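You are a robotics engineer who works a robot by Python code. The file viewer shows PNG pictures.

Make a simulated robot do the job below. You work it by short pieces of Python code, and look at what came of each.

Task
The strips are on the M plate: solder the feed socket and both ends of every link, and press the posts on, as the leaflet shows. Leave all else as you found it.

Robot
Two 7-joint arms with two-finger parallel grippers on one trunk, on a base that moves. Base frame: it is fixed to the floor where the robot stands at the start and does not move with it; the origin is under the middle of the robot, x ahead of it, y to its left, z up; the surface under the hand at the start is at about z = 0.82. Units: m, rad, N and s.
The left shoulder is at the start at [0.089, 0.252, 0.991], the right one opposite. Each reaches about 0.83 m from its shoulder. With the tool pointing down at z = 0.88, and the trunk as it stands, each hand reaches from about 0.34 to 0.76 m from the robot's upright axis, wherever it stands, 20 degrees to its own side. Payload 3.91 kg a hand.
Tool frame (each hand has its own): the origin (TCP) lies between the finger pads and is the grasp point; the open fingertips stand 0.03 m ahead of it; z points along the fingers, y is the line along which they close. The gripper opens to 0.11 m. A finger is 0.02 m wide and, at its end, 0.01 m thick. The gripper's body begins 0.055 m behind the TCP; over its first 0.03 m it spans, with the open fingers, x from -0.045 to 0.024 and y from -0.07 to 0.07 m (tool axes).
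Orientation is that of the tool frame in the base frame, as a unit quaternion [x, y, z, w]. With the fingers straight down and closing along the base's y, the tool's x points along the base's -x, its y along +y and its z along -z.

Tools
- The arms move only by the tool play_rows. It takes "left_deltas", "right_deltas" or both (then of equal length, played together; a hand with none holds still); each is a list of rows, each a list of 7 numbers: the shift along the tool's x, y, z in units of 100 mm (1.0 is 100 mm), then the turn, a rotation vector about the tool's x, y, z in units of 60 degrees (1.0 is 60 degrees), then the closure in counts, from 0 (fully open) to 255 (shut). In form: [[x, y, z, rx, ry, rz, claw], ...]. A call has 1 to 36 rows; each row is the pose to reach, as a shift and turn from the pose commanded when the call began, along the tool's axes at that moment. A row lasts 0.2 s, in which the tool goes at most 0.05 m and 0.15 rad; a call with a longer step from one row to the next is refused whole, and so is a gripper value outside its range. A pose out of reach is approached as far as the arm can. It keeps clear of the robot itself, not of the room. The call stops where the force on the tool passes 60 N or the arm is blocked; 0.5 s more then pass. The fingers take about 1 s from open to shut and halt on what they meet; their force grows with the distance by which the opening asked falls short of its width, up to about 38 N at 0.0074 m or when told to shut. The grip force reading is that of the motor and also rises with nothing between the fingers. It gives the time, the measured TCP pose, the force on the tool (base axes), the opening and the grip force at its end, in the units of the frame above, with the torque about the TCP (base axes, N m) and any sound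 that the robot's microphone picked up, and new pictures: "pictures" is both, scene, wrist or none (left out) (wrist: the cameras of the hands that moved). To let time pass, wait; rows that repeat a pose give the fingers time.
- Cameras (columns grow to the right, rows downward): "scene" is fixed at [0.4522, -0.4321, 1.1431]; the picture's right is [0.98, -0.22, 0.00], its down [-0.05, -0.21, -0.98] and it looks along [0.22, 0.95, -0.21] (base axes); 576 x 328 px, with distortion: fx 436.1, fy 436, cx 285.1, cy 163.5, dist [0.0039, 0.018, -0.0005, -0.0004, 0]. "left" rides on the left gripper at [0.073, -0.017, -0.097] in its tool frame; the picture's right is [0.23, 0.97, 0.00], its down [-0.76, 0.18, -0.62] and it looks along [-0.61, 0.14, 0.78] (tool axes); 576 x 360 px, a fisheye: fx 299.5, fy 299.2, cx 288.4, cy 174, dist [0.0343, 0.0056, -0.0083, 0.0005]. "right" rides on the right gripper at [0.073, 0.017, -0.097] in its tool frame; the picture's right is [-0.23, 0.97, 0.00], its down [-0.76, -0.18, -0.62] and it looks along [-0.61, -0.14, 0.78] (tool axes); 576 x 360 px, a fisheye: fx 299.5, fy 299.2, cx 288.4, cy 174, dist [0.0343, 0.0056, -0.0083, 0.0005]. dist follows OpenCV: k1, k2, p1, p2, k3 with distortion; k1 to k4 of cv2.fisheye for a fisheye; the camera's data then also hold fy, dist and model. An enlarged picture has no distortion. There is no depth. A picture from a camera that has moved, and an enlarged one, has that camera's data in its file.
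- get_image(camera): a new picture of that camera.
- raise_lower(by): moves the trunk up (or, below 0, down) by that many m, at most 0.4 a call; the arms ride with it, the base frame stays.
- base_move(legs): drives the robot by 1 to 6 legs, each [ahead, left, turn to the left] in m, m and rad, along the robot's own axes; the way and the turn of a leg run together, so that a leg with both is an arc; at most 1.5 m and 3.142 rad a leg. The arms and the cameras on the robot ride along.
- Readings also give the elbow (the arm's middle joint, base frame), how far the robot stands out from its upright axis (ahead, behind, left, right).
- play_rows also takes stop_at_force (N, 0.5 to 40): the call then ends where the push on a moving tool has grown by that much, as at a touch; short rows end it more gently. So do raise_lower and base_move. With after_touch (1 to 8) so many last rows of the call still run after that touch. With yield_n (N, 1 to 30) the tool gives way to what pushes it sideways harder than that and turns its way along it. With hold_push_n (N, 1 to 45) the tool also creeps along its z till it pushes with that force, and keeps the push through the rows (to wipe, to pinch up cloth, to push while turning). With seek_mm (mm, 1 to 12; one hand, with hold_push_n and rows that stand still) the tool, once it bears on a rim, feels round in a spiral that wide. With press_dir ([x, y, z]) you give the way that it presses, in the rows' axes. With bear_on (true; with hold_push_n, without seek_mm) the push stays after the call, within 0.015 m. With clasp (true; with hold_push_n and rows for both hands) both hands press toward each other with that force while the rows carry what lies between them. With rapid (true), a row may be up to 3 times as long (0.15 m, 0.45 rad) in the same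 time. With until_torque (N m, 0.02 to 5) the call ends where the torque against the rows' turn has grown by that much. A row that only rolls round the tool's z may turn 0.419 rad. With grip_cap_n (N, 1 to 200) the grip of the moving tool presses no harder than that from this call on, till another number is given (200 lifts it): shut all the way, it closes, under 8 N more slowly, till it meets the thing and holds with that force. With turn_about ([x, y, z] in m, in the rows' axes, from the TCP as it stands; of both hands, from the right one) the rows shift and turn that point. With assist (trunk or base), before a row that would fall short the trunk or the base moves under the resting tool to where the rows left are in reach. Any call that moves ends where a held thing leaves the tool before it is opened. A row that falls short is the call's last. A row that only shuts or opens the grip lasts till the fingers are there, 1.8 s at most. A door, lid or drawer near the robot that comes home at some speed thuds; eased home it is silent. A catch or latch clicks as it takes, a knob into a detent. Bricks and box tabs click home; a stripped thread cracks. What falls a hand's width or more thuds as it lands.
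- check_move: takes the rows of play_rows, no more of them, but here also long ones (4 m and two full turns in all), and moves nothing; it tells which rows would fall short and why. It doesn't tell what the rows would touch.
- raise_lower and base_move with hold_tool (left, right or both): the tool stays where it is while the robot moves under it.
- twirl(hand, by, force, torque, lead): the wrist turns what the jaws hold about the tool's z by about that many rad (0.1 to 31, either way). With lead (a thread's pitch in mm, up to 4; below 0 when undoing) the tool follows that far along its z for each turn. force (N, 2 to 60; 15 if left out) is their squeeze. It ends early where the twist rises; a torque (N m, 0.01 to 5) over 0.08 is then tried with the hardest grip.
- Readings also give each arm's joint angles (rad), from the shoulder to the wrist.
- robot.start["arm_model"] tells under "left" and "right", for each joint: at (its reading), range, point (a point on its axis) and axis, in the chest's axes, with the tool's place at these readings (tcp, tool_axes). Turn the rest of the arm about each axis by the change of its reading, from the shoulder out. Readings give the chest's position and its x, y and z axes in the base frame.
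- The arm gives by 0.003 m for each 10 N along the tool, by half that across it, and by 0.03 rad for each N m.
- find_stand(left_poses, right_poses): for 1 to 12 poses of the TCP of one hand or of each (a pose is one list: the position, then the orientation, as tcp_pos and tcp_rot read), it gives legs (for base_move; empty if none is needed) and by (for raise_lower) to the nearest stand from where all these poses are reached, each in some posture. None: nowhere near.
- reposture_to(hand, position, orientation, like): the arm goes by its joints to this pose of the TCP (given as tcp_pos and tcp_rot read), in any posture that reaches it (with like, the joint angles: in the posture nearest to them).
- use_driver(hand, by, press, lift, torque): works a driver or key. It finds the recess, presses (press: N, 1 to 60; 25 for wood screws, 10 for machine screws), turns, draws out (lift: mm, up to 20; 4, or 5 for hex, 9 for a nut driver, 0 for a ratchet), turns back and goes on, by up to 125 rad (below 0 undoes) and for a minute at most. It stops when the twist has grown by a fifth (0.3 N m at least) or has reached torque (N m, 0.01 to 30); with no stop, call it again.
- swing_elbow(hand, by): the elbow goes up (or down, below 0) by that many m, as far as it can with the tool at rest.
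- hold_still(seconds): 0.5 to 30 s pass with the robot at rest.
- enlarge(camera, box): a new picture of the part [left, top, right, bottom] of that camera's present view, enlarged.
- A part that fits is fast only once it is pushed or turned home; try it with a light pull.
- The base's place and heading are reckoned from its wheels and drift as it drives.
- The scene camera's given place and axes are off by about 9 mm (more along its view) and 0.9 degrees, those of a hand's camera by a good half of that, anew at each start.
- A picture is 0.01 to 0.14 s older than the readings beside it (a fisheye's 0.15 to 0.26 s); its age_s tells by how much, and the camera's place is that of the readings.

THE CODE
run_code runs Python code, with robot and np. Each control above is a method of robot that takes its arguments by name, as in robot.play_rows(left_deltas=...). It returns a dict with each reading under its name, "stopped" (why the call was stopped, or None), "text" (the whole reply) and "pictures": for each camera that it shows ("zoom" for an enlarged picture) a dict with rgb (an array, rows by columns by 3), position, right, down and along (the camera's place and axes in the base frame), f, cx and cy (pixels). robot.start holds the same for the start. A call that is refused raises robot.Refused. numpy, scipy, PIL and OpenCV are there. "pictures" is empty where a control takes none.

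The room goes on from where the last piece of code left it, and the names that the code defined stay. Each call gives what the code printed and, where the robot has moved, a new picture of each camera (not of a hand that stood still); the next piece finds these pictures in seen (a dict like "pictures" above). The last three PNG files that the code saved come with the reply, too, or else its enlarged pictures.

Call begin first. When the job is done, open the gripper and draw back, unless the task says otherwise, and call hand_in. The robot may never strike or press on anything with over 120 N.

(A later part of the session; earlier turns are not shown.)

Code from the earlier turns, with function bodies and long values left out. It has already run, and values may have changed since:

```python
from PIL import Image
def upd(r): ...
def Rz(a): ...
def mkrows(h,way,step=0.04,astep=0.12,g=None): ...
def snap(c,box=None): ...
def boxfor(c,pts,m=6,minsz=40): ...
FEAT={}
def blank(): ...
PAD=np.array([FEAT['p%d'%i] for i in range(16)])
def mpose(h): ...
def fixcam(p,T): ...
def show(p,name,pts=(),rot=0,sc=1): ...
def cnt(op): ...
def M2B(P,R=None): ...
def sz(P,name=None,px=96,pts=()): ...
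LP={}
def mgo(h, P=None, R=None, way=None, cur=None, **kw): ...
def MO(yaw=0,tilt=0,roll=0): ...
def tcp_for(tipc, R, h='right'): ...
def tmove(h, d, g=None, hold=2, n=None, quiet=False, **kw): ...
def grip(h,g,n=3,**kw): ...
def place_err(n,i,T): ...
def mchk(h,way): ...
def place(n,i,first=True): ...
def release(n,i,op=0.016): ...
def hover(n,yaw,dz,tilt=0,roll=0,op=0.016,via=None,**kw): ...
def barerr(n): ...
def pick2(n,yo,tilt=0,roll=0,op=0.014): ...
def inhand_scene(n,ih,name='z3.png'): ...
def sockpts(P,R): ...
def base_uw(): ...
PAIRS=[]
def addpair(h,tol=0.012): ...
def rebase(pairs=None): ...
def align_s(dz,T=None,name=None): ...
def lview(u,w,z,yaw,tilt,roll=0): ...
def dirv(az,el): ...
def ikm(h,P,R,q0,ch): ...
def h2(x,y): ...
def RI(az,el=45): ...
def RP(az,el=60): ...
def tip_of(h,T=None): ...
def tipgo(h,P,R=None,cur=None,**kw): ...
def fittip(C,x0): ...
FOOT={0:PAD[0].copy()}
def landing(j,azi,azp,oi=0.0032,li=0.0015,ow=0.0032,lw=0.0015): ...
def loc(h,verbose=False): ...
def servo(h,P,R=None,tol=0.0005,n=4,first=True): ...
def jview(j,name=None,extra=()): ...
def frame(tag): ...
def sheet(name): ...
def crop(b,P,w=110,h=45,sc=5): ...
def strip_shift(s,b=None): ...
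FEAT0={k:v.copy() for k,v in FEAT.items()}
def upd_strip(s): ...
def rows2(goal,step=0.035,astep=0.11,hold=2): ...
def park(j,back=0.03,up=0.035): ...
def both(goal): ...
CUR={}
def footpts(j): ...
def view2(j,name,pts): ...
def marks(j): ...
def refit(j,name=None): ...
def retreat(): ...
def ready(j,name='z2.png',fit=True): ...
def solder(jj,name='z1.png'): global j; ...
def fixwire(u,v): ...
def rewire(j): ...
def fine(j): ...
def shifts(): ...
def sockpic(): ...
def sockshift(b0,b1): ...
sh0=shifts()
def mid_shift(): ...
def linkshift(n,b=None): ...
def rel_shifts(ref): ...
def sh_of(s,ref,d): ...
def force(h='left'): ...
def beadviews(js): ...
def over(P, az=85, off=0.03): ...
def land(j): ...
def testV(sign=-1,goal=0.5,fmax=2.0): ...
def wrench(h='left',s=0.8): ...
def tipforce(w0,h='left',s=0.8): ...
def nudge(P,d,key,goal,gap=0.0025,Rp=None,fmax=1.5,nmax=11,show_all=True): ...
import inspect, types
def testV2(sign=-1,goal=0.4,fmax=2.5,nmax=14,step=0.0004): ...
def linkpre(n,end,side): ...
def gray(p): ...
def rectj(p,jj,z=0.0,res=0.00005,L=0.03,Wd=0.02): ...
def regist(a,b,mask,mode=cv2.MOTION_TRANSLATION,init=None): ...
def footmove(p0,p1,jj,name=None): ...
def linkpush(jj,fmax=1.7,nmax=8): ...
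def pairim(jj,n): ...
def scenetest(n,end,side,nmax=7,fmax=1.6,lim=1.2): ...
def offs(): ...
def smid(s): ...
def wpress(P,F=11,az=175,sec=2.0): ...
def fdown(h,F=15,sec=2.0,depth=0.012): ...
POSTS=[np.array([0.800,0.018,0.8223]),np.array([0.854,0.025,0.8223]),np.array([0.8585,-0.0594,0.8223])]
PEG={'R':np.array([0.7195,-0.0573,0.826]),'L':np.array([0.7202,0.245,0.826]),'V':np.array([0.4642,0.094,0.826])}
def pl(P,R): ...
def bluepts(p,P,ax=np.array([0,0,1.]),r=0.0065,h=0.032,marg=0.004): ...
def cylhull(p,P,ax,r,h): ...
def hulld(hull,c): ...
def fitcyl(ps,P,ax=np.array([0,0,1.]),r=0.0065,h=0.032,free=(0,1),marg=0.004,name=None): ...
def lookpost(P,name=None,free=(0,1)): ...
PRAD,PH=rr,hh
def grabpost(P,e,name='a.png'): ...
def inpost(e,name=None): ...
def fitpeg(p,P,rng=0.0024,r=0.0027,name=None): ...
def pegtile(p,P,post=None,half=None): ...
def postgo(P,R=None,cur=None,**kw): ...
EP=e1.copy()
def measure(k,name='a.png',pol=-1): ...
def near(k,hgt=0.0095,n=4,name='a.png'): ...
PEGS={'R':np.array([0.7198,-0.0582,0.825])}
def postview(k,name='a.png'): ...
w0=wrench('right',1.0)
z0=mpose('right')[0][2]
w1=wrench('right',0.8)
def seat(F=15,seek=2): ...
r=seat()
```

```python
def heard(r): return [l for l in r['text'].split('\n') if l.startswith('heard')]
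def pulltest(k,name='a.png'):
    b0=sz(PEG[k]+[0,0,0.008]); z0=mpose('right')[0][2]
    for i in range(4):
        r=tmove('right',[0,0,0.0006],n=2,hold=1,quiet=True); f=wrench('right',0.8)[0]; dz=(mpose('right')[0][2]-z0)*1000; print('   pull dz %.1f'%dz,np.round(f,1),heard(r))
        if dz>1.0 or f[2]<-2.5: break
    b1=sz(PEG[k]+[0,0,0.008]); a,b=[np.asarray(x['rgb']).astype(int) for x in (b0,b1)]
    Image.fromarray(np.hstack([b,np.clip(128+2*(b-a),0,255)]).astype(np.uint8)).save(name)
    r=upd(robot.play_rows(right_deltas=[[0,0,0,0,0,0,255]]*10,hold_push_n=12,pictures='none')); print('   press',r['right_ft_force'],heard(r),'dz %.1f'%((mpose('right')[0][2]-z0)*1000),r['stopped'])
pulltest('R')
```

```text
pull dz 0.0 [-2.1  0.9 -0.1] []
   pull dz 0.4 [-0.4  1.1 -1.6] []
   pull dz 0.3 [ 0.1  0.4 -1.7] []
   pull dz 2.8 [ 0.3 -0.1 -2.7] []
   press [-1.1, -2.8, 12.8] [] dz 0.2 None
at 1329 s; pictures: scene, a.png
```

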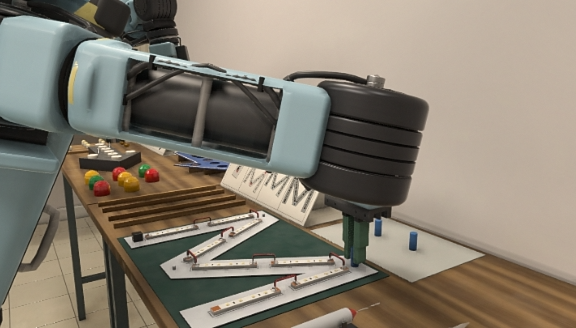

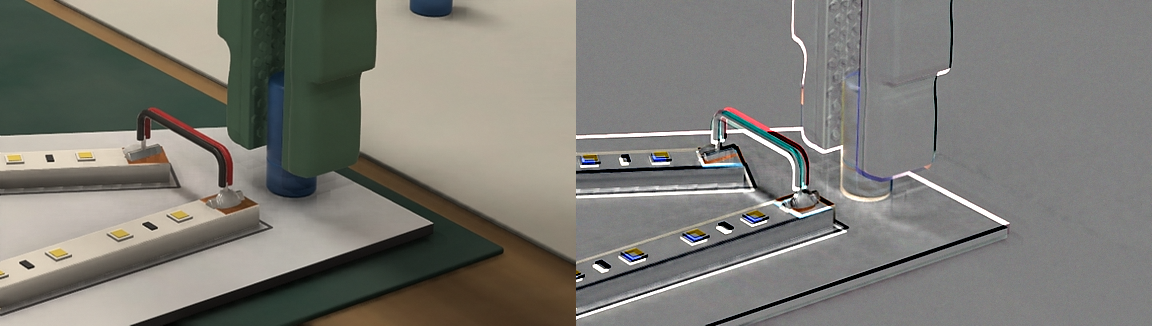

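```python
def letgo():
    f=wrench('right',0.5)[0]; print('   force before release',np.round(f,1))
    r=grip('right',cnt(0.020),5); print(heard(r)); r=grip('right',cnt(0.032),3)
    tmove('right',[0,0,0.06],n=6,stop_at_force=5,quiet=True)
letgo(); print(offs())
def gopost(i):
    P=POSTS[i]; mgo('right',way=[(P+[0,0,0.12],MO(0)),(P+[0,0,0.082],MO(0))],g=cnt(0.032),hold=2,quiet=True)
    P,e=lookpost(P); t,R=mpose('right'); tmove('right',R@np.array([e[0],e[1]-0.0004,e[2]-0.066]),n=3,quiet=True); return lookpost(P,'a.png')
P,e=gopost(1)
```

```text
force before release [-1.9 -1.5 10.3]
right t 1331.2 uwz [ 0.7218 -0.0554  0.8649] ytr [-0.1 -0.1  0. ] F [ 0.5  0.  -1.2] open 0.0194 grip 0.0 stop None
[]
right t 1332.2 uwz [ 0.7219 -0.0555  0.8651] ytr [-0.1 -0.1  0. ] F [-0.7  0.3  0.5] open 0.0315 grip 0.1 stop None
{'r0': [0.87, -0.76], 'r2': [0.8, -0.24], 'r3': [0.82, -0.06], 'r4': [1.14, -0.09], 'r5': [1.23, -0.17], 'r6': [1.47, -0.54], 'r7': [1.63, -0.7], 'r8': [1.86, -0.81], 'r9': [2.08, -0.67], 'r10': [1.62, 0.08], 'r11': [1.6, 0.17], 'r12': [1.67, 0.05], 'r13': [1.73, -0.17], 'r14': [1.73, -0.62], 'r15': [1.7, -0.87]}
   cyl [0.8571 0.0282 0.8223] ax [0. 0. 1.] r 6.97 h 30.8 med 0.32 inl 1.00
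   in tool frame [-0.19  0.98 78.7 ]
   cyl [0.8585 0.0267 0.8223] ax [0. 0. 1.] r 6.97 h 30.8 med 0.54 inl 0.97
   in tool frame [-1.95 -0.4  67.79]
at 1338 s; pictures: scene, right, a.png
```

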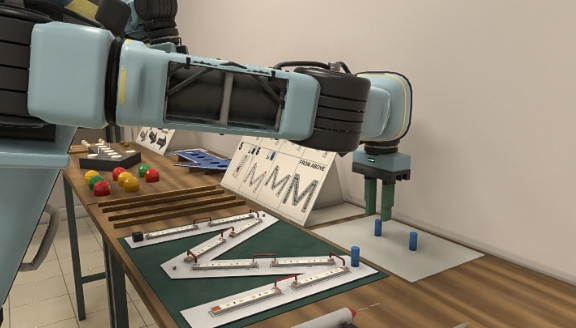

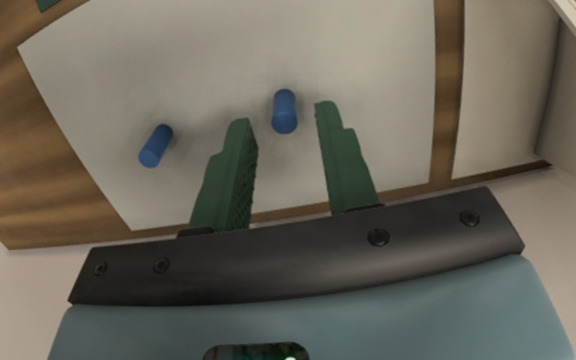

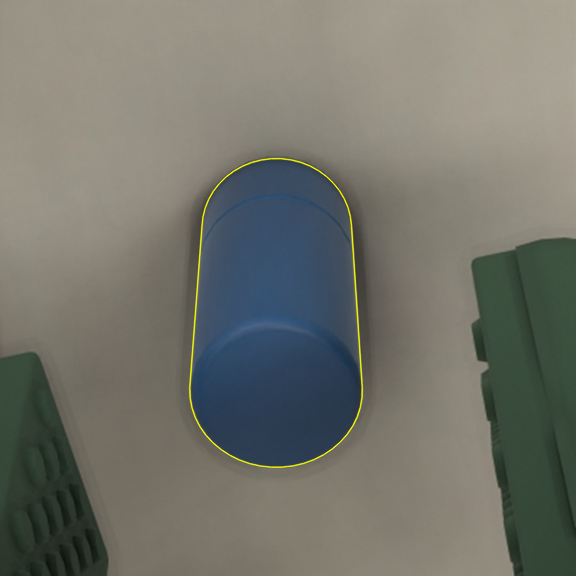

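```python
def replate():
    s=shifts(); ks=[k for k in s if k in sh0]; A=np.array([FEAT[k][:2] for k in ks]); B=np.array([FEAT0[k][:2]+np.array(s[k])/1000 for k in ks])
    ca,cb=A.mean(0),B.mean(0); H=(A-ca).T@(B-cb); th=np.arctan2(H[0,1]-H[1,0],H[0,0]+H[1,1]); R2=np.array([[np.cos(th),-np.sin(th)],[np.sin(th),np.cos(th)]])
    f=lambda P: np.r_[R2@(P[:2]-ca)+cb,P[2]]
    res=np.array([f(FEAT[k])[:2] for k in ks])-B; print('   plate moved',np.round((cb-ca)*1000,2),'deg %.2f'%np.degrees(th),'n',len(ks),'max resid %.2f mm'%(np.abs(res).max()*1000))
    for k in FEAT: FEAT[k]=f(FEAT[k])
    for k in PEG: PEG[k]=f(PEG[k])
    for k in PEGS: PEGS[k]=f(PEGS[k])
    for i in range(16): PAD[i]=f(PAD[i])
    for i in FOOT: FOOT[i]=f(FOOT[i])
    for k in LP: LP[k]=(f(LP[k][0]),Rz(np.degrees(th))@LP[k][1])
replate()
EP,ax=grabpost(P,e)
```

```text
   plate moved [ 1.13 -0.65] deg 0.19 n 15 max resid 0.17 mm
   cyl [0.8569 0.0259 0.8223] ax [0. 0. 1.] r 6.97 h 30.8 med 0.57 inl 0.96
   in tool frame [-0.26 -0.26 40.4 ]
   cyl [0.8576 0.0265 0.8223] ax [0. 0. 1.] r 6.97 h 30.8 med 0.59 inl 0.78
   in tool frame [ 0.07  0.27 41.1 ]
right t 1341.6 uwz [0.8577 0.0301 0.8625] ytr [ 0.3 -0.2  0. ] F [-0.1 -0.2 -0.1] open 0.0217 grip 0.0 stop None
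right t 1343.6 uwz [0.8577 0.0301 0.8626] ytr [ 0.3 -0.2  0. ] F [0.3 0.5 0.2] open 0.0129 grip 9.9 stop None
right t 1344.7 uwz [0.8577 0.0301 0.8626] ytr [ 0.3 -0.2  0. ] F [0.4 0.2 0.2] open 0.0125 grip 33.4 stop None
right t 1346.2 uwz [0.8562 0.0294 0.9119] ytr [ 0.3 -0.2  0. ] F [1.1 0.2 0.4] open 0.0125 grip 33.7 stop None
   cyl [-0.0001  0.0001  0.0411] ax [-0.021  0.    -1.   ] r 6.97 h 30.8 med 1.62 inl 0.48
at 1346 s; pictures: scene, right, a.png, c.png
```

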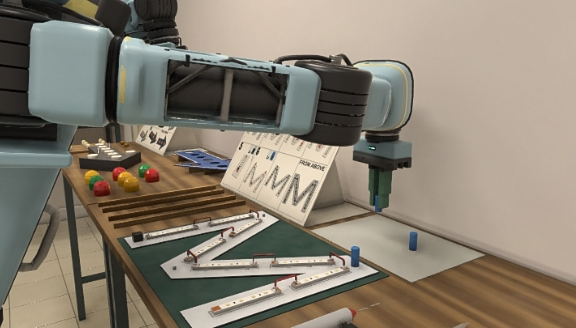

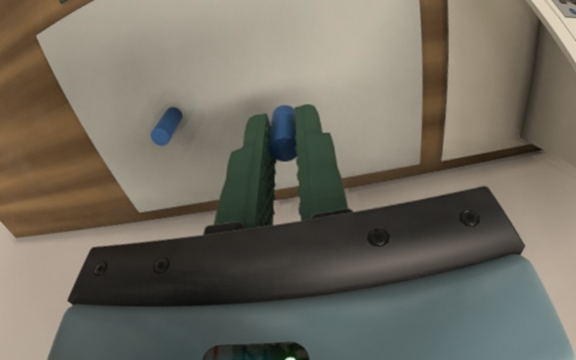

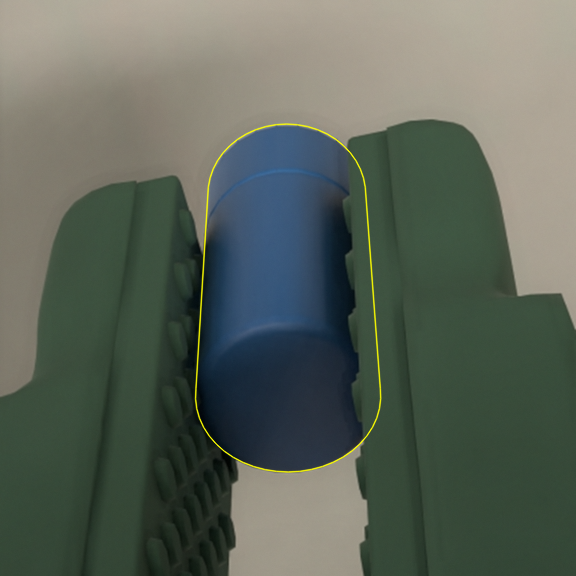

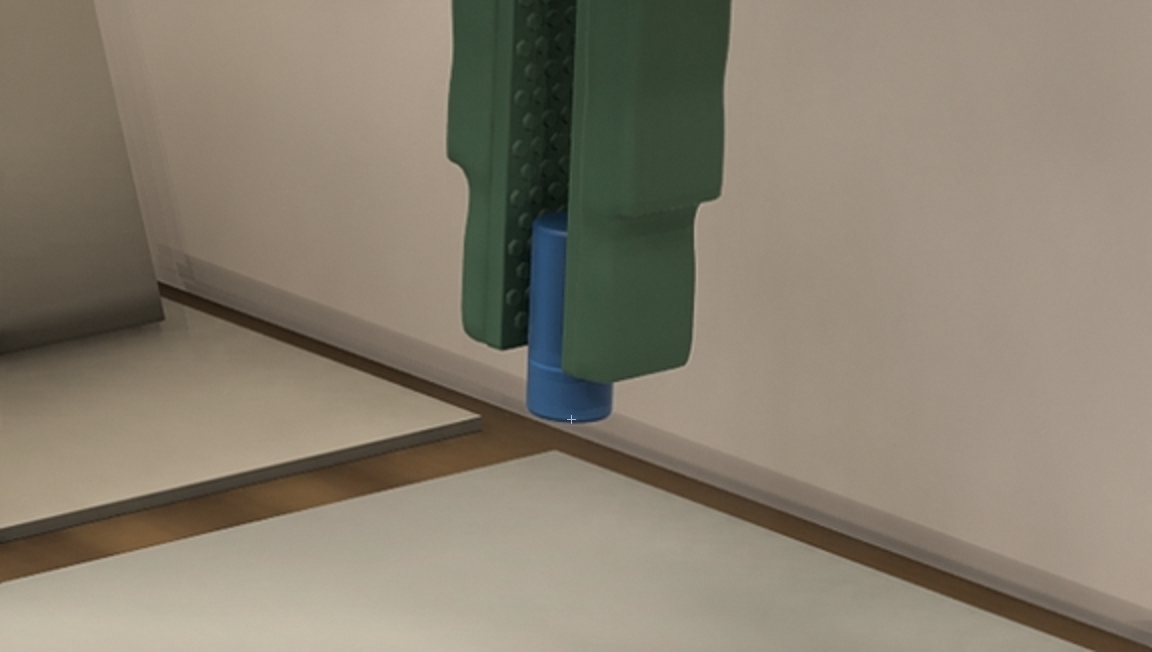

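```python
mgo('left',np.array([0.52,0.48,1.10]),MO(-20,10),quiet=True)
wy=[(np.array([0.70,0.04,0.94]),MO(0)),(np.array([0.69,0.24,0.93]),MO(0)),(PEG['L']+[0,0,0.045+0.041],MO(0))]
mchk('right',wy); mgo('right',way=wy,quiet=True)
postgo(PEG['L']+[0,0,0.021],hold=2,step=0.01,stop_at_force=5,quiet=True)
T,d,sh=measure('L')
```

```text
every row is in reach
  locate right 2 d mm/mrad [-0.6 -0.1  0.5 -0.3  0.7  0.3] rms 0.05 sd [0.18 0.23 0.43]
   cyl [0.7237 0.2491 0.8441] ax [ 0.004 -0.004  1.   ] r 6.97 h 30.8 med 1.00 inl 0.58
   post-peg: wrist [ 0.75 -1.1  19.13] 0.34 | scene across view 0.28 (wrist would give 1.22) | peg [0.7215 0.2449 0.825 ] [0.7211 0.2455 0.825 ]
at 1352 s; pictures: scene, right, left, a.png
```

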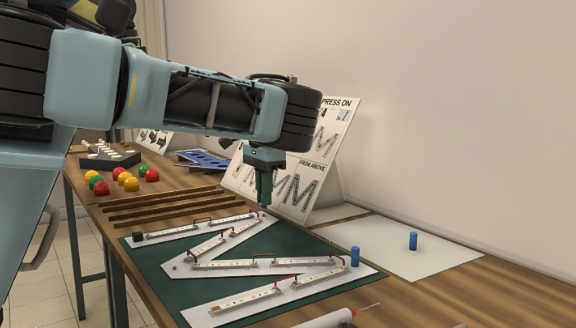

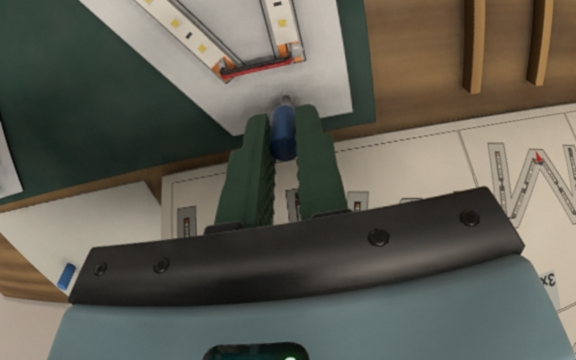

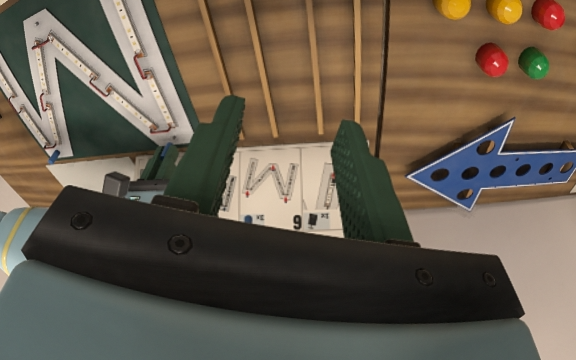

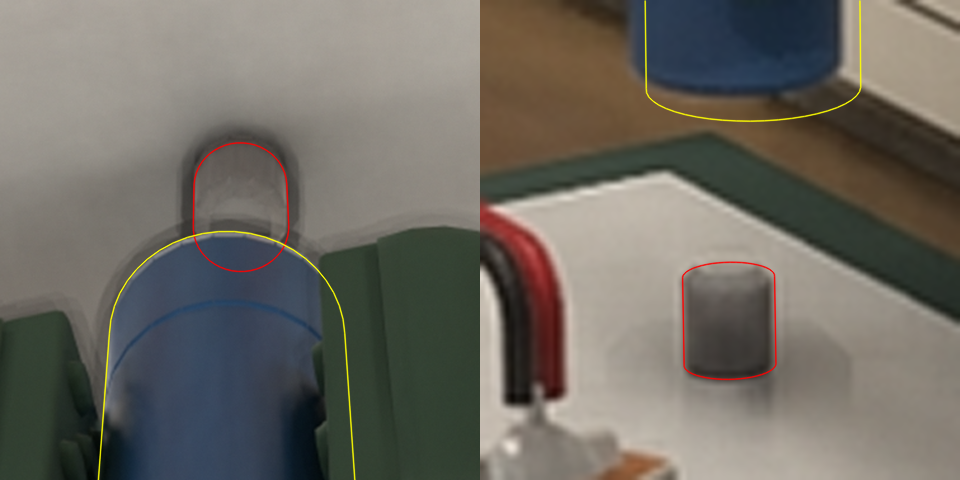

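```python
EP=EP+np.array([0.00085,0.0002,-0.0016])
PEG['L'][:2]=[0.7215,0.2449]; PEGS['L']=np.array([0.7211,0.2455,0.825])
T=near('L',hgt=0.0095)
```

```text
cyl [0.7213 0.2448 0.8457] ax [ 0.004 -0.004  1.   ] r 6.97 h 30.8 med 0.88 inl 0.57
   err by wrist [-0.13 -0.95 11.24] across view: scene 0.55 wrist 0.40
   cyl [0.7212 0.2457 0.8352] ax [ 0.003 -0.005  1.   ] r 6.97 h 30.8 med 0.78 inl 0.58
   err by wrist [-0.37  0.56  0.68] across view: scene -0.02 wrist -0.61
   cyl [0.7226 0.2459 0.8337] ax [ 0.004 -0.003  1.   ] r 6.97 h 30.8 med 0.78 inl 0.58
   err by wrist [ 0.64 -0.24 -0.83] across view: scene 1.03 wrist 0.67
   cyl [0.7214 0.2458 0.8346] ax [ 0.005 -0.003  1.   ] r 6.97 h 30.8 med 1.00 inl 0.59
   err by wrist [-0.77 -0.73  0.06] across view: scene 0.09 wrist -0.26
   cyl [0.7218 0.2467 0.8346] ax [ 0.004 -0.003  1.   ] r 6.97 h 30.8 med 0.87 inl 0.58
   err by wrist [-0.22  0.34  0.14] across view: scene -0.04 wrist -0.37
at 1355 s; pictures: scene, right, a.png
```

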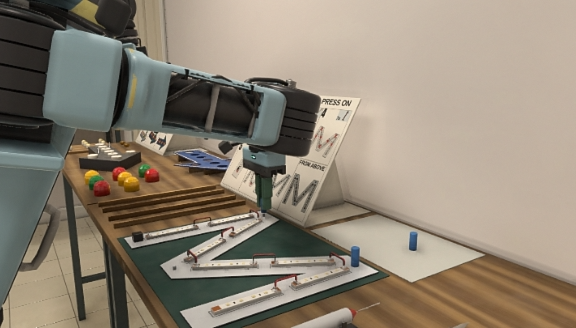

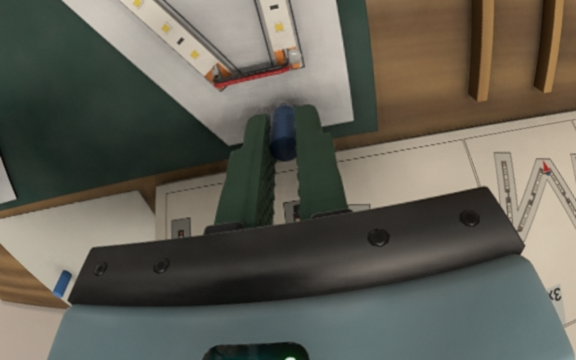

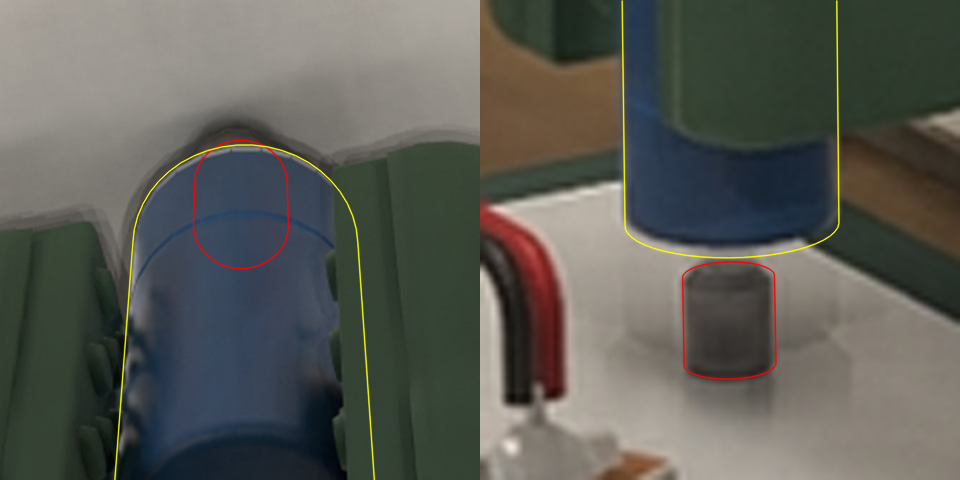

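```python
r=seat(); postview('L')
```

```text
t: 1357.1
right_ft_force: [-1.3, -3.3, 2.5]
right_mean force: [-0.19, -1.19, 5.52]
right_ft_torque: [-0.01, 0.04, 0.0]
right_opening: 0.0125
right_grasp_force: 34.3
right joints allow a turn about the tool's z of: [1.745, -4.189]
the right tool went since the first touch: [-0.0002, -0.0001, 0.0002]
heard: snap
stopped in row 9 (right hand): it sank and bears again, or is held from two sides; the commanded pose is now the measured one
dz -10.8
   post-peg [-0.85  0.04  0.04]
at 1357 s; pictures: scene, right, a.png
```

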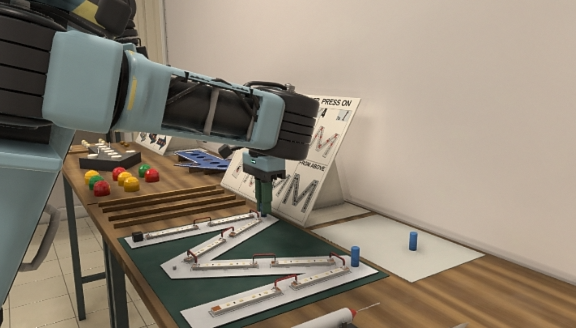

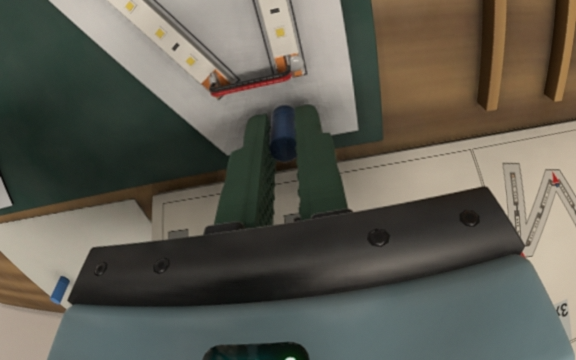

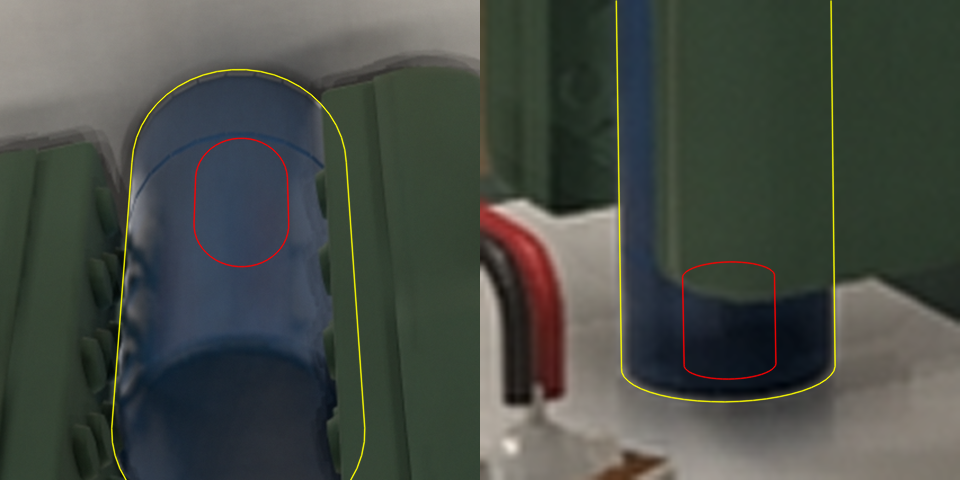

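```python
def pulltest2():
    z0=mpose('right')[0][2]
    for i in range(5):
        r=tmove('right',[0,0,0.0005],n=2,hold=1,quiet=True); f=wrench('right',1.2)[0]; dz=(mpose('right')[0][2]-z0)*1000; print('   pull dz %.1f'%dz,np.round(f,1),heard(r))
        if dz>1.0 or f[2]<-1.2: break
    r=upd(robot.play_rows(right_deltas=[[0,0,0,0,0,0,255]]*8,hold_push_n=10,pictures='none')); print('   press',r['right_ft_force'],heard(r),'dz %.1f'%((mpose('right')[0][2]-z0)*1000),r['stopped'])
pulltest2(); letgo()
mgo('right',way=[(np.array([0.69,0.23,0.94]),MO(0)),(np.array([0.70,0.03,0.95]),MO(0))],quiet=True)
P,e=gopost(2); replate()
```

```text
pull dz -0.3 [-0.3  1.7  0. ] []
   pull dz 0.0 [-0.5  0.3 -1.7] []
   press [0.3, -2.6, 10.0] [] dz -0.3 None
   force before release [-0.7 -2.2  9.7]
right t 1364.9 uwz [0.722  0.2488 0.8646] ytr [ 0.4 -0.2  0. ] F [-0.5 -0.   0.3] open 0.0194 grip 0.1 stop None
[]
right t 1365.9 uwz [0.7213 0.2477 0.8642] ytr [ 0.4 -0.2  0. ] F [-0.2 -0.5  0.4] open 0.0314 grip 0.1 stop None
   cyl [ 0.8609 -0.0583  0.8223] ax [0. 0. 1.] r 6.97 h 30.8 med 0.84 inl 0.93
   in tool frame [-1.28  4.05 81.49]
   cyl [ 0.8603 -0.0598  0.8223] ax [0. 0. 1.] r 6.97 h 30.8 med 0.61 inl 0.94
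   in tool frame [-0.17 -1.45 67.21]
   plate moved [0.44 0.15] deg -0.10 n 15 max resid 0.21 mm
at 1374 s; pictures: scene, right, a.png
```

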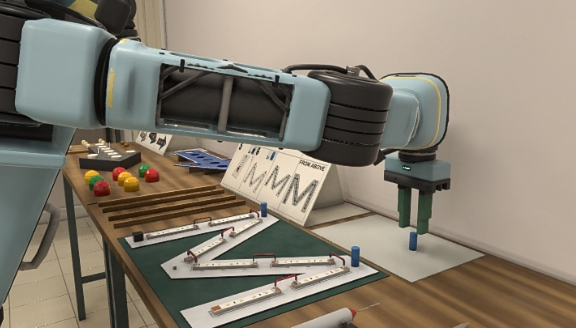

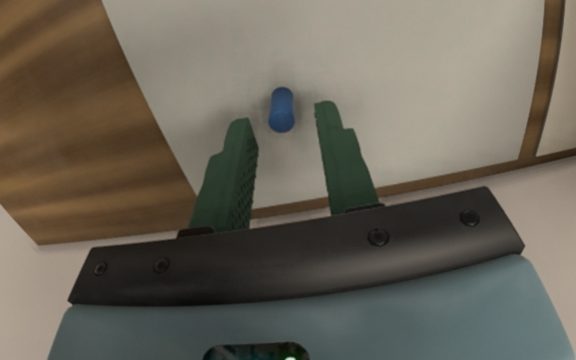

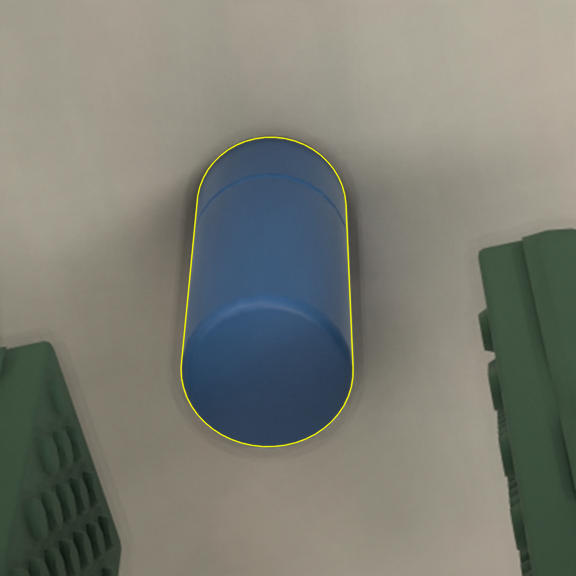

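```python
EP,ax=grabpost(P,e); EP=EP+np.array([0.0007,0.0002,-0.0016])
mgo('right',way=[(np.array([0.85,-0.06,0.95]),MO(0)),(np.array([0.72,0.08,0.97]),MO(0))],quiet=True)
r=upd(robot.base_move(legs=[[-0.125,0.0,0.0]])); print(r['stopped'],base_uw())
PAIRS.clear(); addpair('right')
mgo('right',np.array([0.62,0.12,0.96]),MO(0),hold=2,quiet=True); addpair('right')
mgo('right',np.array([0.57,0.09,0.96]),MO(0),hold=2,quiet=True); addpair('right'); rebase()
for yaw in (0,180,90):
    print(yaw); mchk('right',[(np.array([0.52,0.09,0.95]),MO(yaw/2)),(PEG['V']+[0,0,0.10],MO(yaw)),(PEG['V']+[0,0,0.036],MO(yaw))])
blank()
```

```text
cyl [ 0.8612 -0.0597  0.8223] ax [0. 0. 1.] r 6.97 h 30.8 med 1.01 inl 0.70
   in tool frame [ 0.23 -0.91 38.7 ]
   cyl [ 0.8606 -0.0591  0.8223] ax [0. 0. 1.] r 6.97 h 30.8 med 0.81 inl 0.87
   in tool frame [-0.11  0.39 40.8 ]
right t 1377.5 uwz [ 0.8603 -0.0561  0.8631] ytr [-0.   0.3 -0.3] F [-0.2  0.1  0. ] open 0.0214 grip 0.0 stop None
right t 1379.5 uwz [ 0.8603 -0.0561  0.8631] ytr [-0.   0.3 -0.3] F [-0.2  0.2 -0.3] open 0.0134 grip 10.1 stop None
right t 1380.6 uwz [ 0.8603 -0.0561  0.8631] ytr [-0.   0.3 -0.3] F [0.5 0.4 1.2] open 0.0125 grip 33.6 stop None
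right t 1382.1 uwz [ 0.8602 -0.0572  0.9137] ytr [-0.   0.3 -0.3] F [-0.7  0.9  0.4] open 0.0125 grip 33.4 stop None
   cyl [0.0001 0.0004 0.0408] ax [-0.011  0.    -1.   ] r 6.97 h 30.8 med 1.57 inl 0.49
None (np.float64(0.08301583137386688), np.float64(0.17389837488469628), np.float64(0.7641100873593878))
  locate right 11 d mm/mrad [-1.4 -0.8 -0.  -3.   1.3  0.9] rms 0.21 sd [0.21 0.17 0.09]
  locate right 11 d mm/mrad [-1.   0.4 -1.  -3.4  4.3  1. ] rms 0.23 sd [0.18 0.16 0.09]
  locate right 15 d mm/mrad [-2.3 -0.8 -0.5 -0.4 -2.  -0. ] rms 0.26 sd [0.13 0.11 0.08]
rebase [-0.0013 -0.0013 -0.14  ] rms 0.56 base [0.081 0.173 0.804]
0
every row is in reach
180
every row is in reach
90
every row is in reach
at 1387 s; pictures: scene, right, left, a.png, c.png, b.png
```

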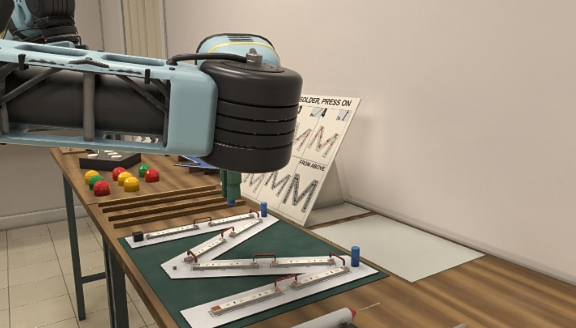

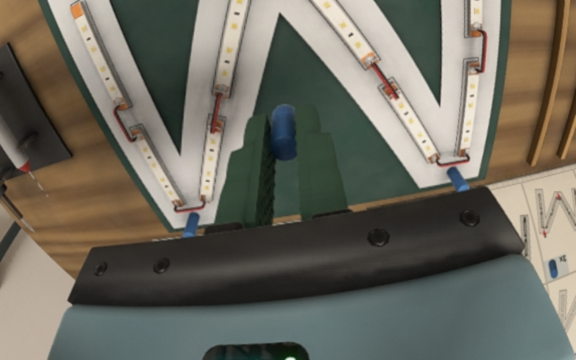

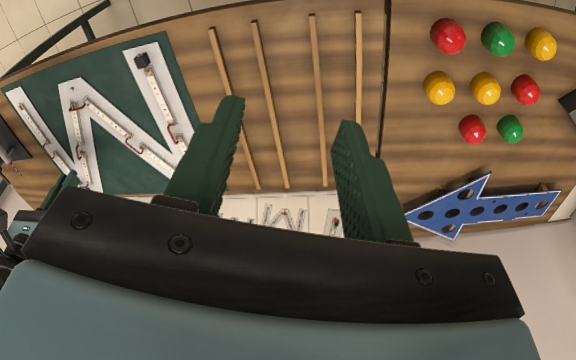

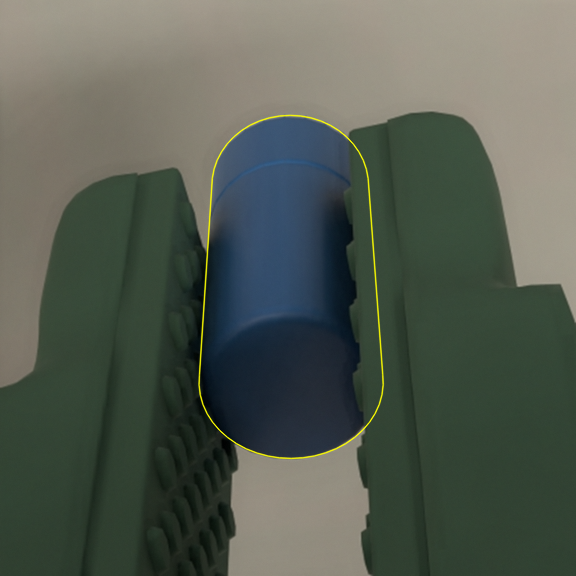

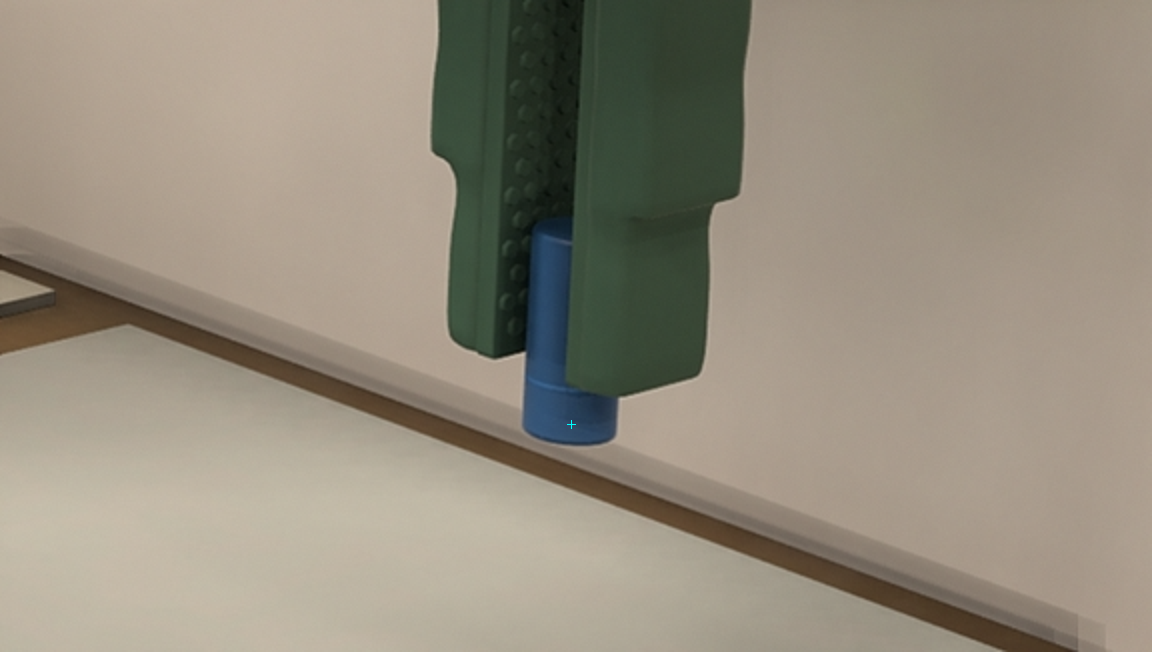

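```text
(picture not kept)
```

```python
postgo(PEG['V']+[0,0,0.06],quiet=True); postgo(PEG['V']+[0,0,0.023],hold=2,step=0.01,stop_at_force=5,quiet=True)
T,d,sh=measure('V')
```

```text
locate right 7 d mm/mrad [-0.6  2.4  2.4 -4.2  1.2 -1.4] rms 0.23 sd [0.11 0.12 0.1 ]
   cyl [0.4643 0.0909 0.8464] ax [-0.001  0.003  1.   ] r 6.97 h 30.8 med 0.51 inl 0.65
   post-peg: wrist [-0.88  2.71 21.37] 0.29 | scene across view 0.89 (wrist would give -2.21) | peg [0.4657 0.0935 0.825 ] [0.4654 0.0944 0.825 ]
at 1391 s; pictures: scene, right, a.png
```

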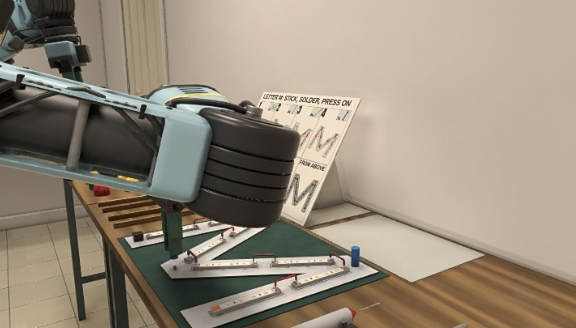

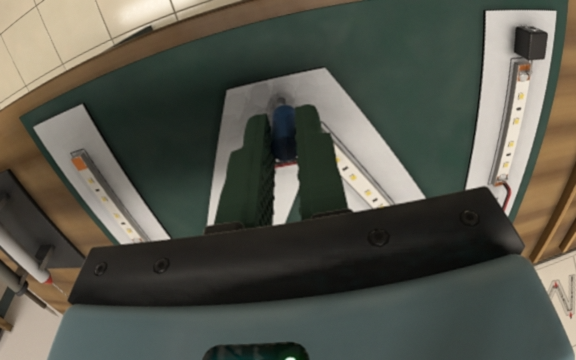

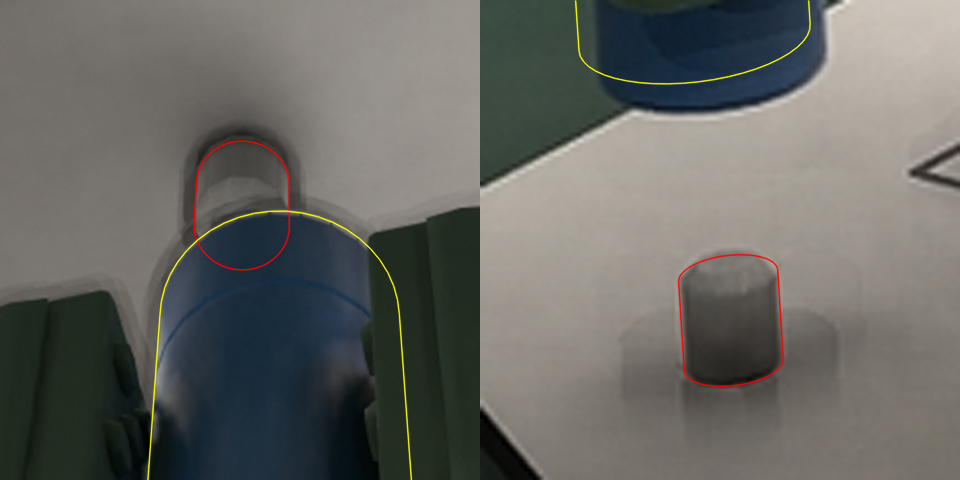

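```python
EP=EP+np.array([-0.0014,0,0.002])
PEG['V'][:2]=[0.4657,0.0935]; PEGS['V']=np.array([0.4654,0.0944,0.825])
src=inspect.getsource(near).replace("hz=np.array([b['right'][0],b['right'][1],0])","hz=np.cross(PEG[k]-np.array(b['position']),[0,0,1.])"); exec(src)
T=near('V',hgt=0.0105)
```

```text
cyl [0.4656 0.0953 0.8444] ax [-0.001  0.003  1.   ] r 6.97 h 30.8 med 0.45 inl 0.65
   err by wrist [0.55 2.73 8.87] across view: scene -0.06 wrist -0.29
   cyl [0.4654 0.0922 0.8352] ax [-0.002  0.003  1.   ] r 6.97 h 30.8 med 0.57 inl 0.64
   err by wrist [ 0.62 -0.37 -0.3 ] across view: scene 0.70 wrist 0.70
   cyl [0.465  0.0938 0.8345] ax [-0.002  0.003  1.   ] r 6.97 h 30.8 med 0.60 inl 0.65
   err by wrist [ 0.17  0.15 -0.99] across view: scene -0.23 wrist 0.12
at 1393 s; pictures: scene, right, a.png
```

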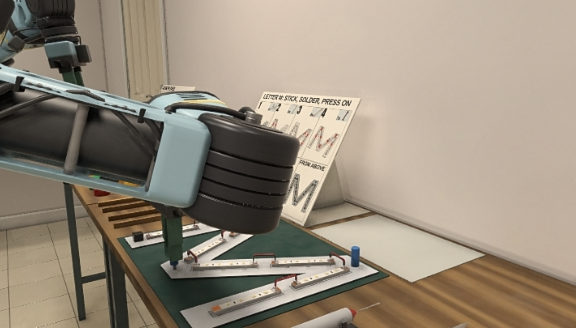

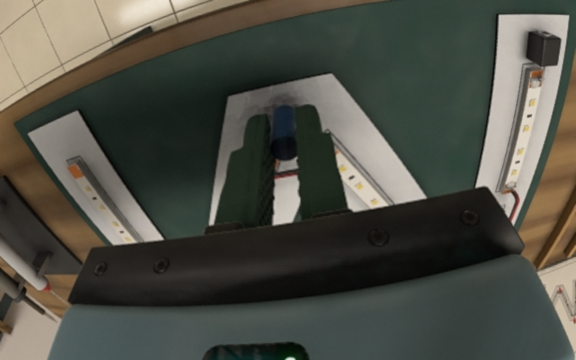

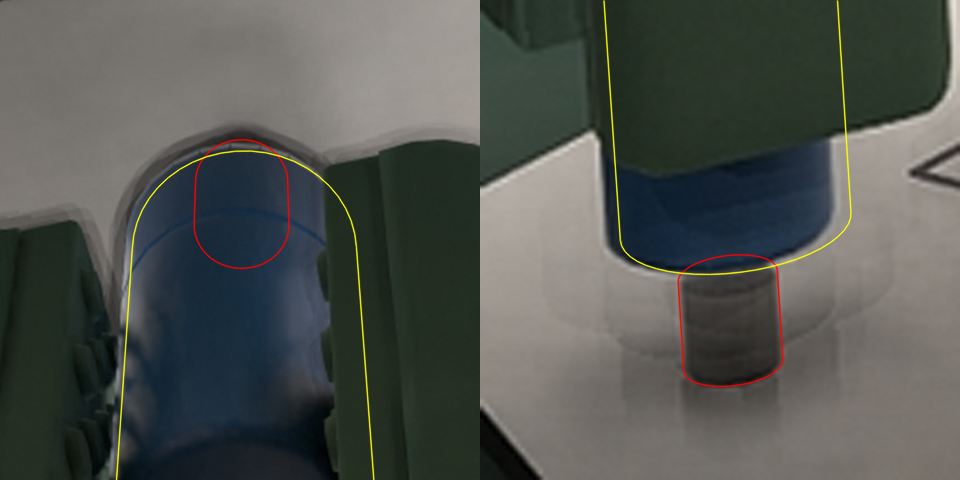

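```python
r=seat(); postview('V')
```

```text
t: 1394.9
right_ft_force: [-1.6, 1.7, -0.6]
right_mean force: [0.33, -0.75, 5.99]
right_ft_torque: [0.01, 0.03, 0.0]
right_opening: 0.0125
right_grasp_force: 34.3
right joints allow a turn about the tool's z of: [1.571, -4.538]
the right tool went since the first touch: [0.0005, -0.0001, -0.0006]
heard: snap
stopped in row 9 (right hand): it sank and bears again, or is held from two sides; the commanded pose is now the measured one
dz -10.4
   post-peg [0.21 0.26 0.07]
at 1395 s; pictures: scene, right, a.png
```

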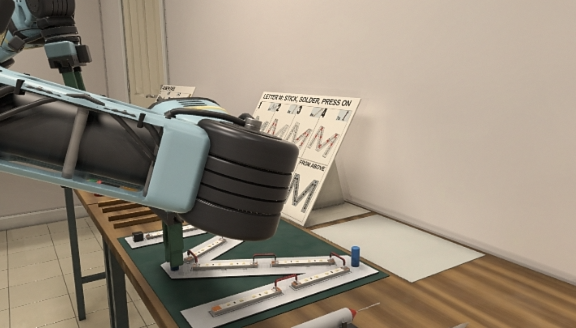

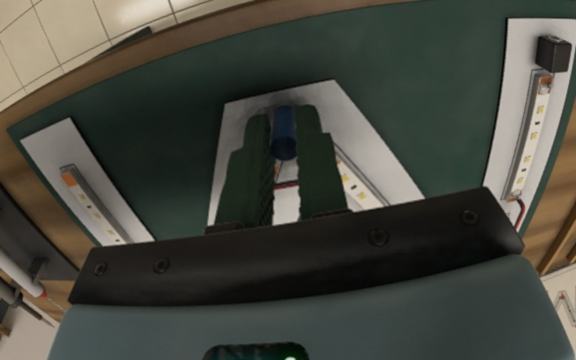

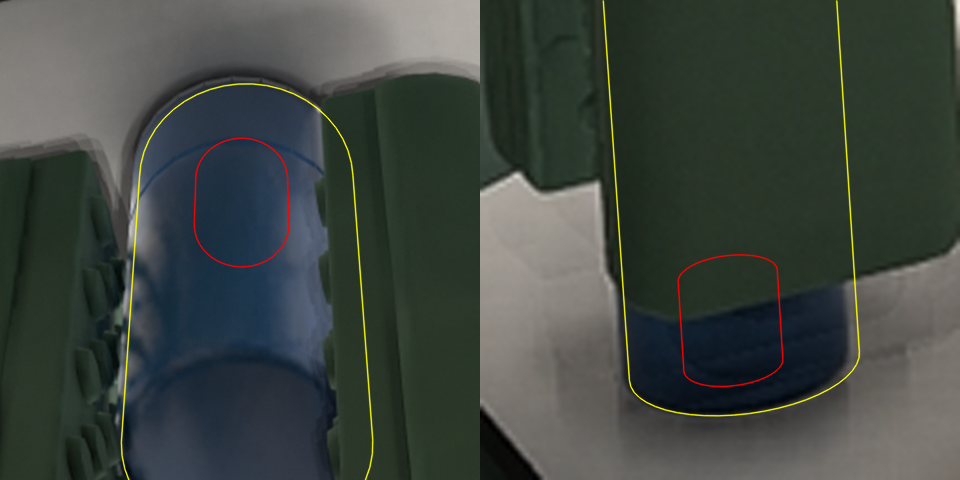

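```python
pulltest2(); letgo()
mgo('right',way=[(np.array([0.50,0.09,0.98]),MO(0)),(np.array([0.64,0.09,1.05]),MO(0,-8))],g=cnt(0.09),hold=2,quiet=True)
replate(); print(offs())
T=loc('right',True); p=fixcam(snap('right'),T); show(p,'a.png',sc=2)
```

```text
pull dz 0.0 [ 0.1 -0.   0.3] []
   pull dz 0.2 [-0.3 -0.3 -1.4] []
   press [-1.1, -2.0, 8.2] [] dz -0.2 None
   force before release [-1.5 -1.4  8.5]
right t 1403.0 uwz [0.4664 0.094  0.8652] ytr [ 0.1  0.2 -0. ] F [ 0.1 -0.6 -0.2] open 0.0197 grip 0.2 stop None
[]
right t 1404.0 uwz [0.4664 0.094  0.8652] ytr [ 0.1  0.2 -0. ] F [-0.5 -0.5 -0.2] open 0.0317 grip 0.0 stop None
   plate moved [ 0.94 -0.35] deg 0.13 n 15 max resid 0.21 mm
{'r0': [2.12, -0.94], 'r2': [2.11, -0.42], 'r3': [2.13, -0.25], 'r4': [2.41, -0.18], 'r5': [2.52, -0.32], 'r6': [2.84, -0.71], 'r7': [2.95, -0.93], 'r8': [3.33, -0.97], 'r9': [3.44, -0.73], 'r10': [2.97, -0.03], 'r11': [3.06, 0.08], 'r12': [3.09, -0.1], 'r13': [3.1, -0.41], 'r14': [3.3, -0.91], 'r15': [3.15, -1.16]}
  locate right 9 d mm/mrad [ 0.5 -1.3  0.1 -1.1  2.  -2.7] rms 0.17 sd [0.43 0.4  0.13]
at 1409 s; pictures: scene, right, a.png
```

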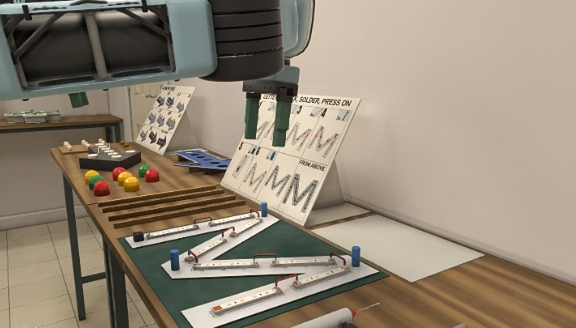

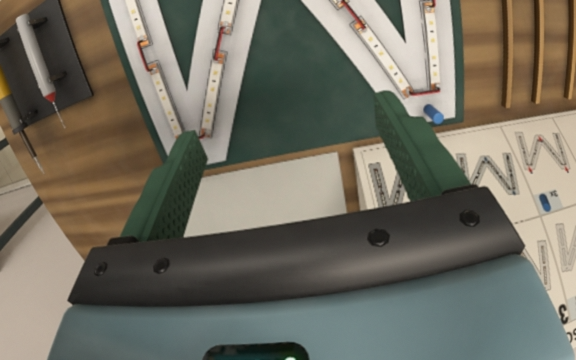

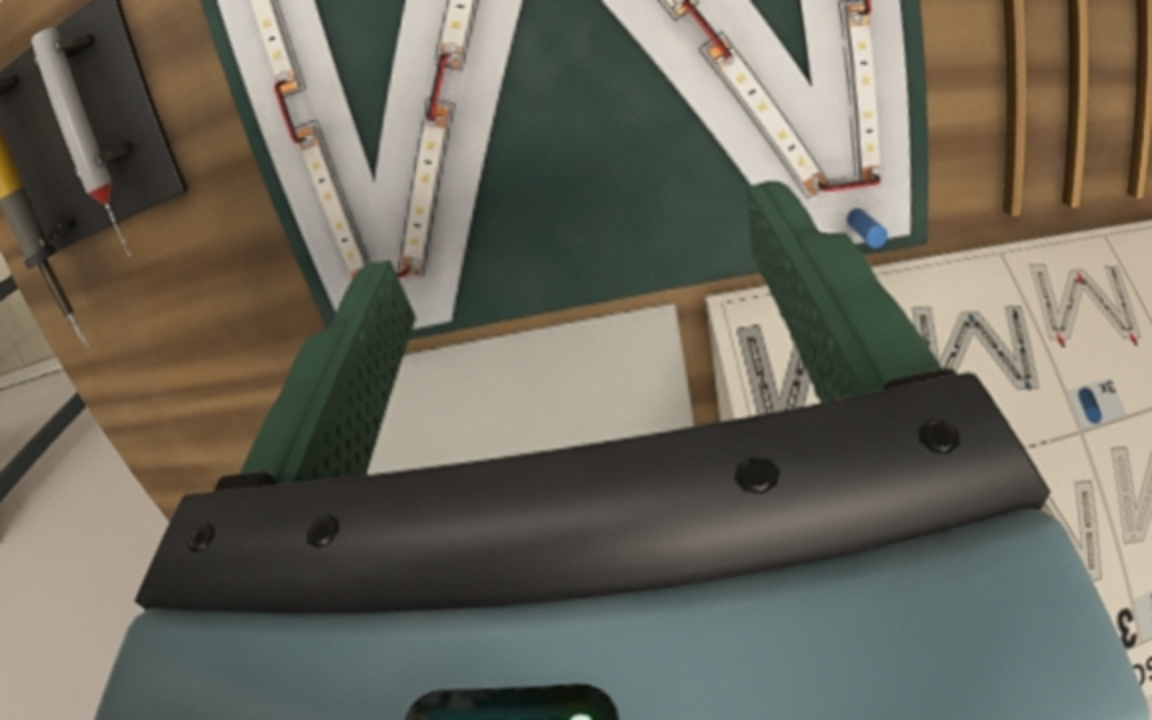

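```python
grip('right',255,7,grip_cap_n=10)
def fpress(s,F=13):
    P=smid(s); a=FEAT['r%d'%(2*s+1)]-FEAT['r%d'%(2*s)]; yaw=np.degrees(np.arctan2(a[1],a[0])); yaw=(yaw+90)%180-90; R=MO(yaw)
    way=[(P+[0,0,0.085],R),(P+[0,0,0.05],R)]
    c=robot.check_move(right_deltas=mkrows('right',[M2B(*x) for x in way+[(P+[0,0,0.024],R)]],0.15,0.5))
    if 'every row' not in c['text']: print(s,'not in reach',c['text'][:120]); return
    mgo('right',way=way,hold=2,quiet=True); T=loc('right'); e=tcp_for(P+[0,0,0.006],R)-T[0]
    assert np.linalg.norm(e[:2])<0.008 and -0.022<e[2]<-0.006,e
    tmove('right',e,n=3,quiet=True)
    r=upd(robot.play_rows(right_deltas=[[0,0,0,0,0,0,255]]*20,hold_push_n=F,pictures='none')); print(s,'press',r['right_ft_force'],r.get('right_mean force'),heard(r),r['stopped'],'z %.4f'%mpose('right')[0][2])
    r=tmove('right',[0,0,0.008],n=4,hold=0,quiet=True); tmove('right',[0,0,0.05],quiet=True)
for s in (7,6,5,4): fpress(s)
replate(); blank()
```

```text
right t 1415.3 uwz [0.6393 0.0922 1.0504] ytr [ 0.3 -7.8  0.1] F [-0.5  0.4 -0.6] open 0.0 grip 29.4 stop None
7 press [-2.0, -2.7, 14.1] [-0.94, -2.56, 12.0] [] None z 0.8605
6 press [-0.6, -2.5, 12.2] [-0.8, -2.34, 12.28] [] None z 0.8606
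5 press [-1.9, -2.3, 10.5] [-1.9, -2.51, 12.14] [] None z 0.8607
4 press [-0.5, -2.0, 13.2] [-0.85, -2.61, 11.87] [] None z 0.8596
   plate moved [0.08 0.12] deg 0.00 n 14 max resid 0.26 mm
at 1452 s; pictures: scene, right, b.png
```

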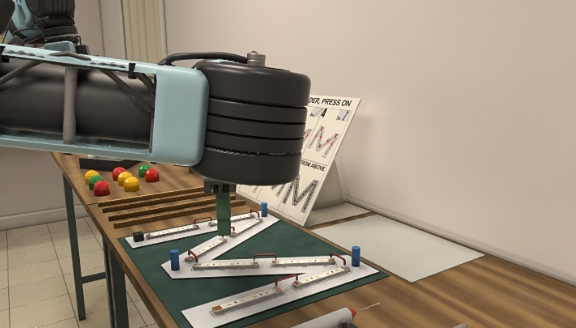

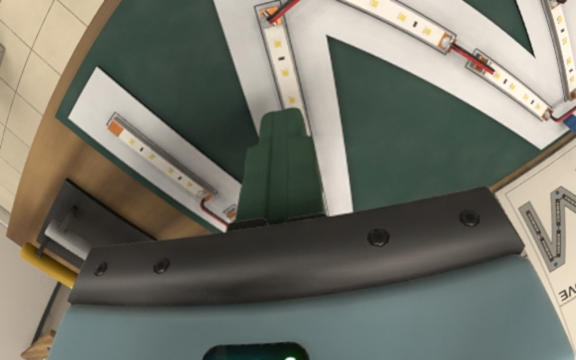

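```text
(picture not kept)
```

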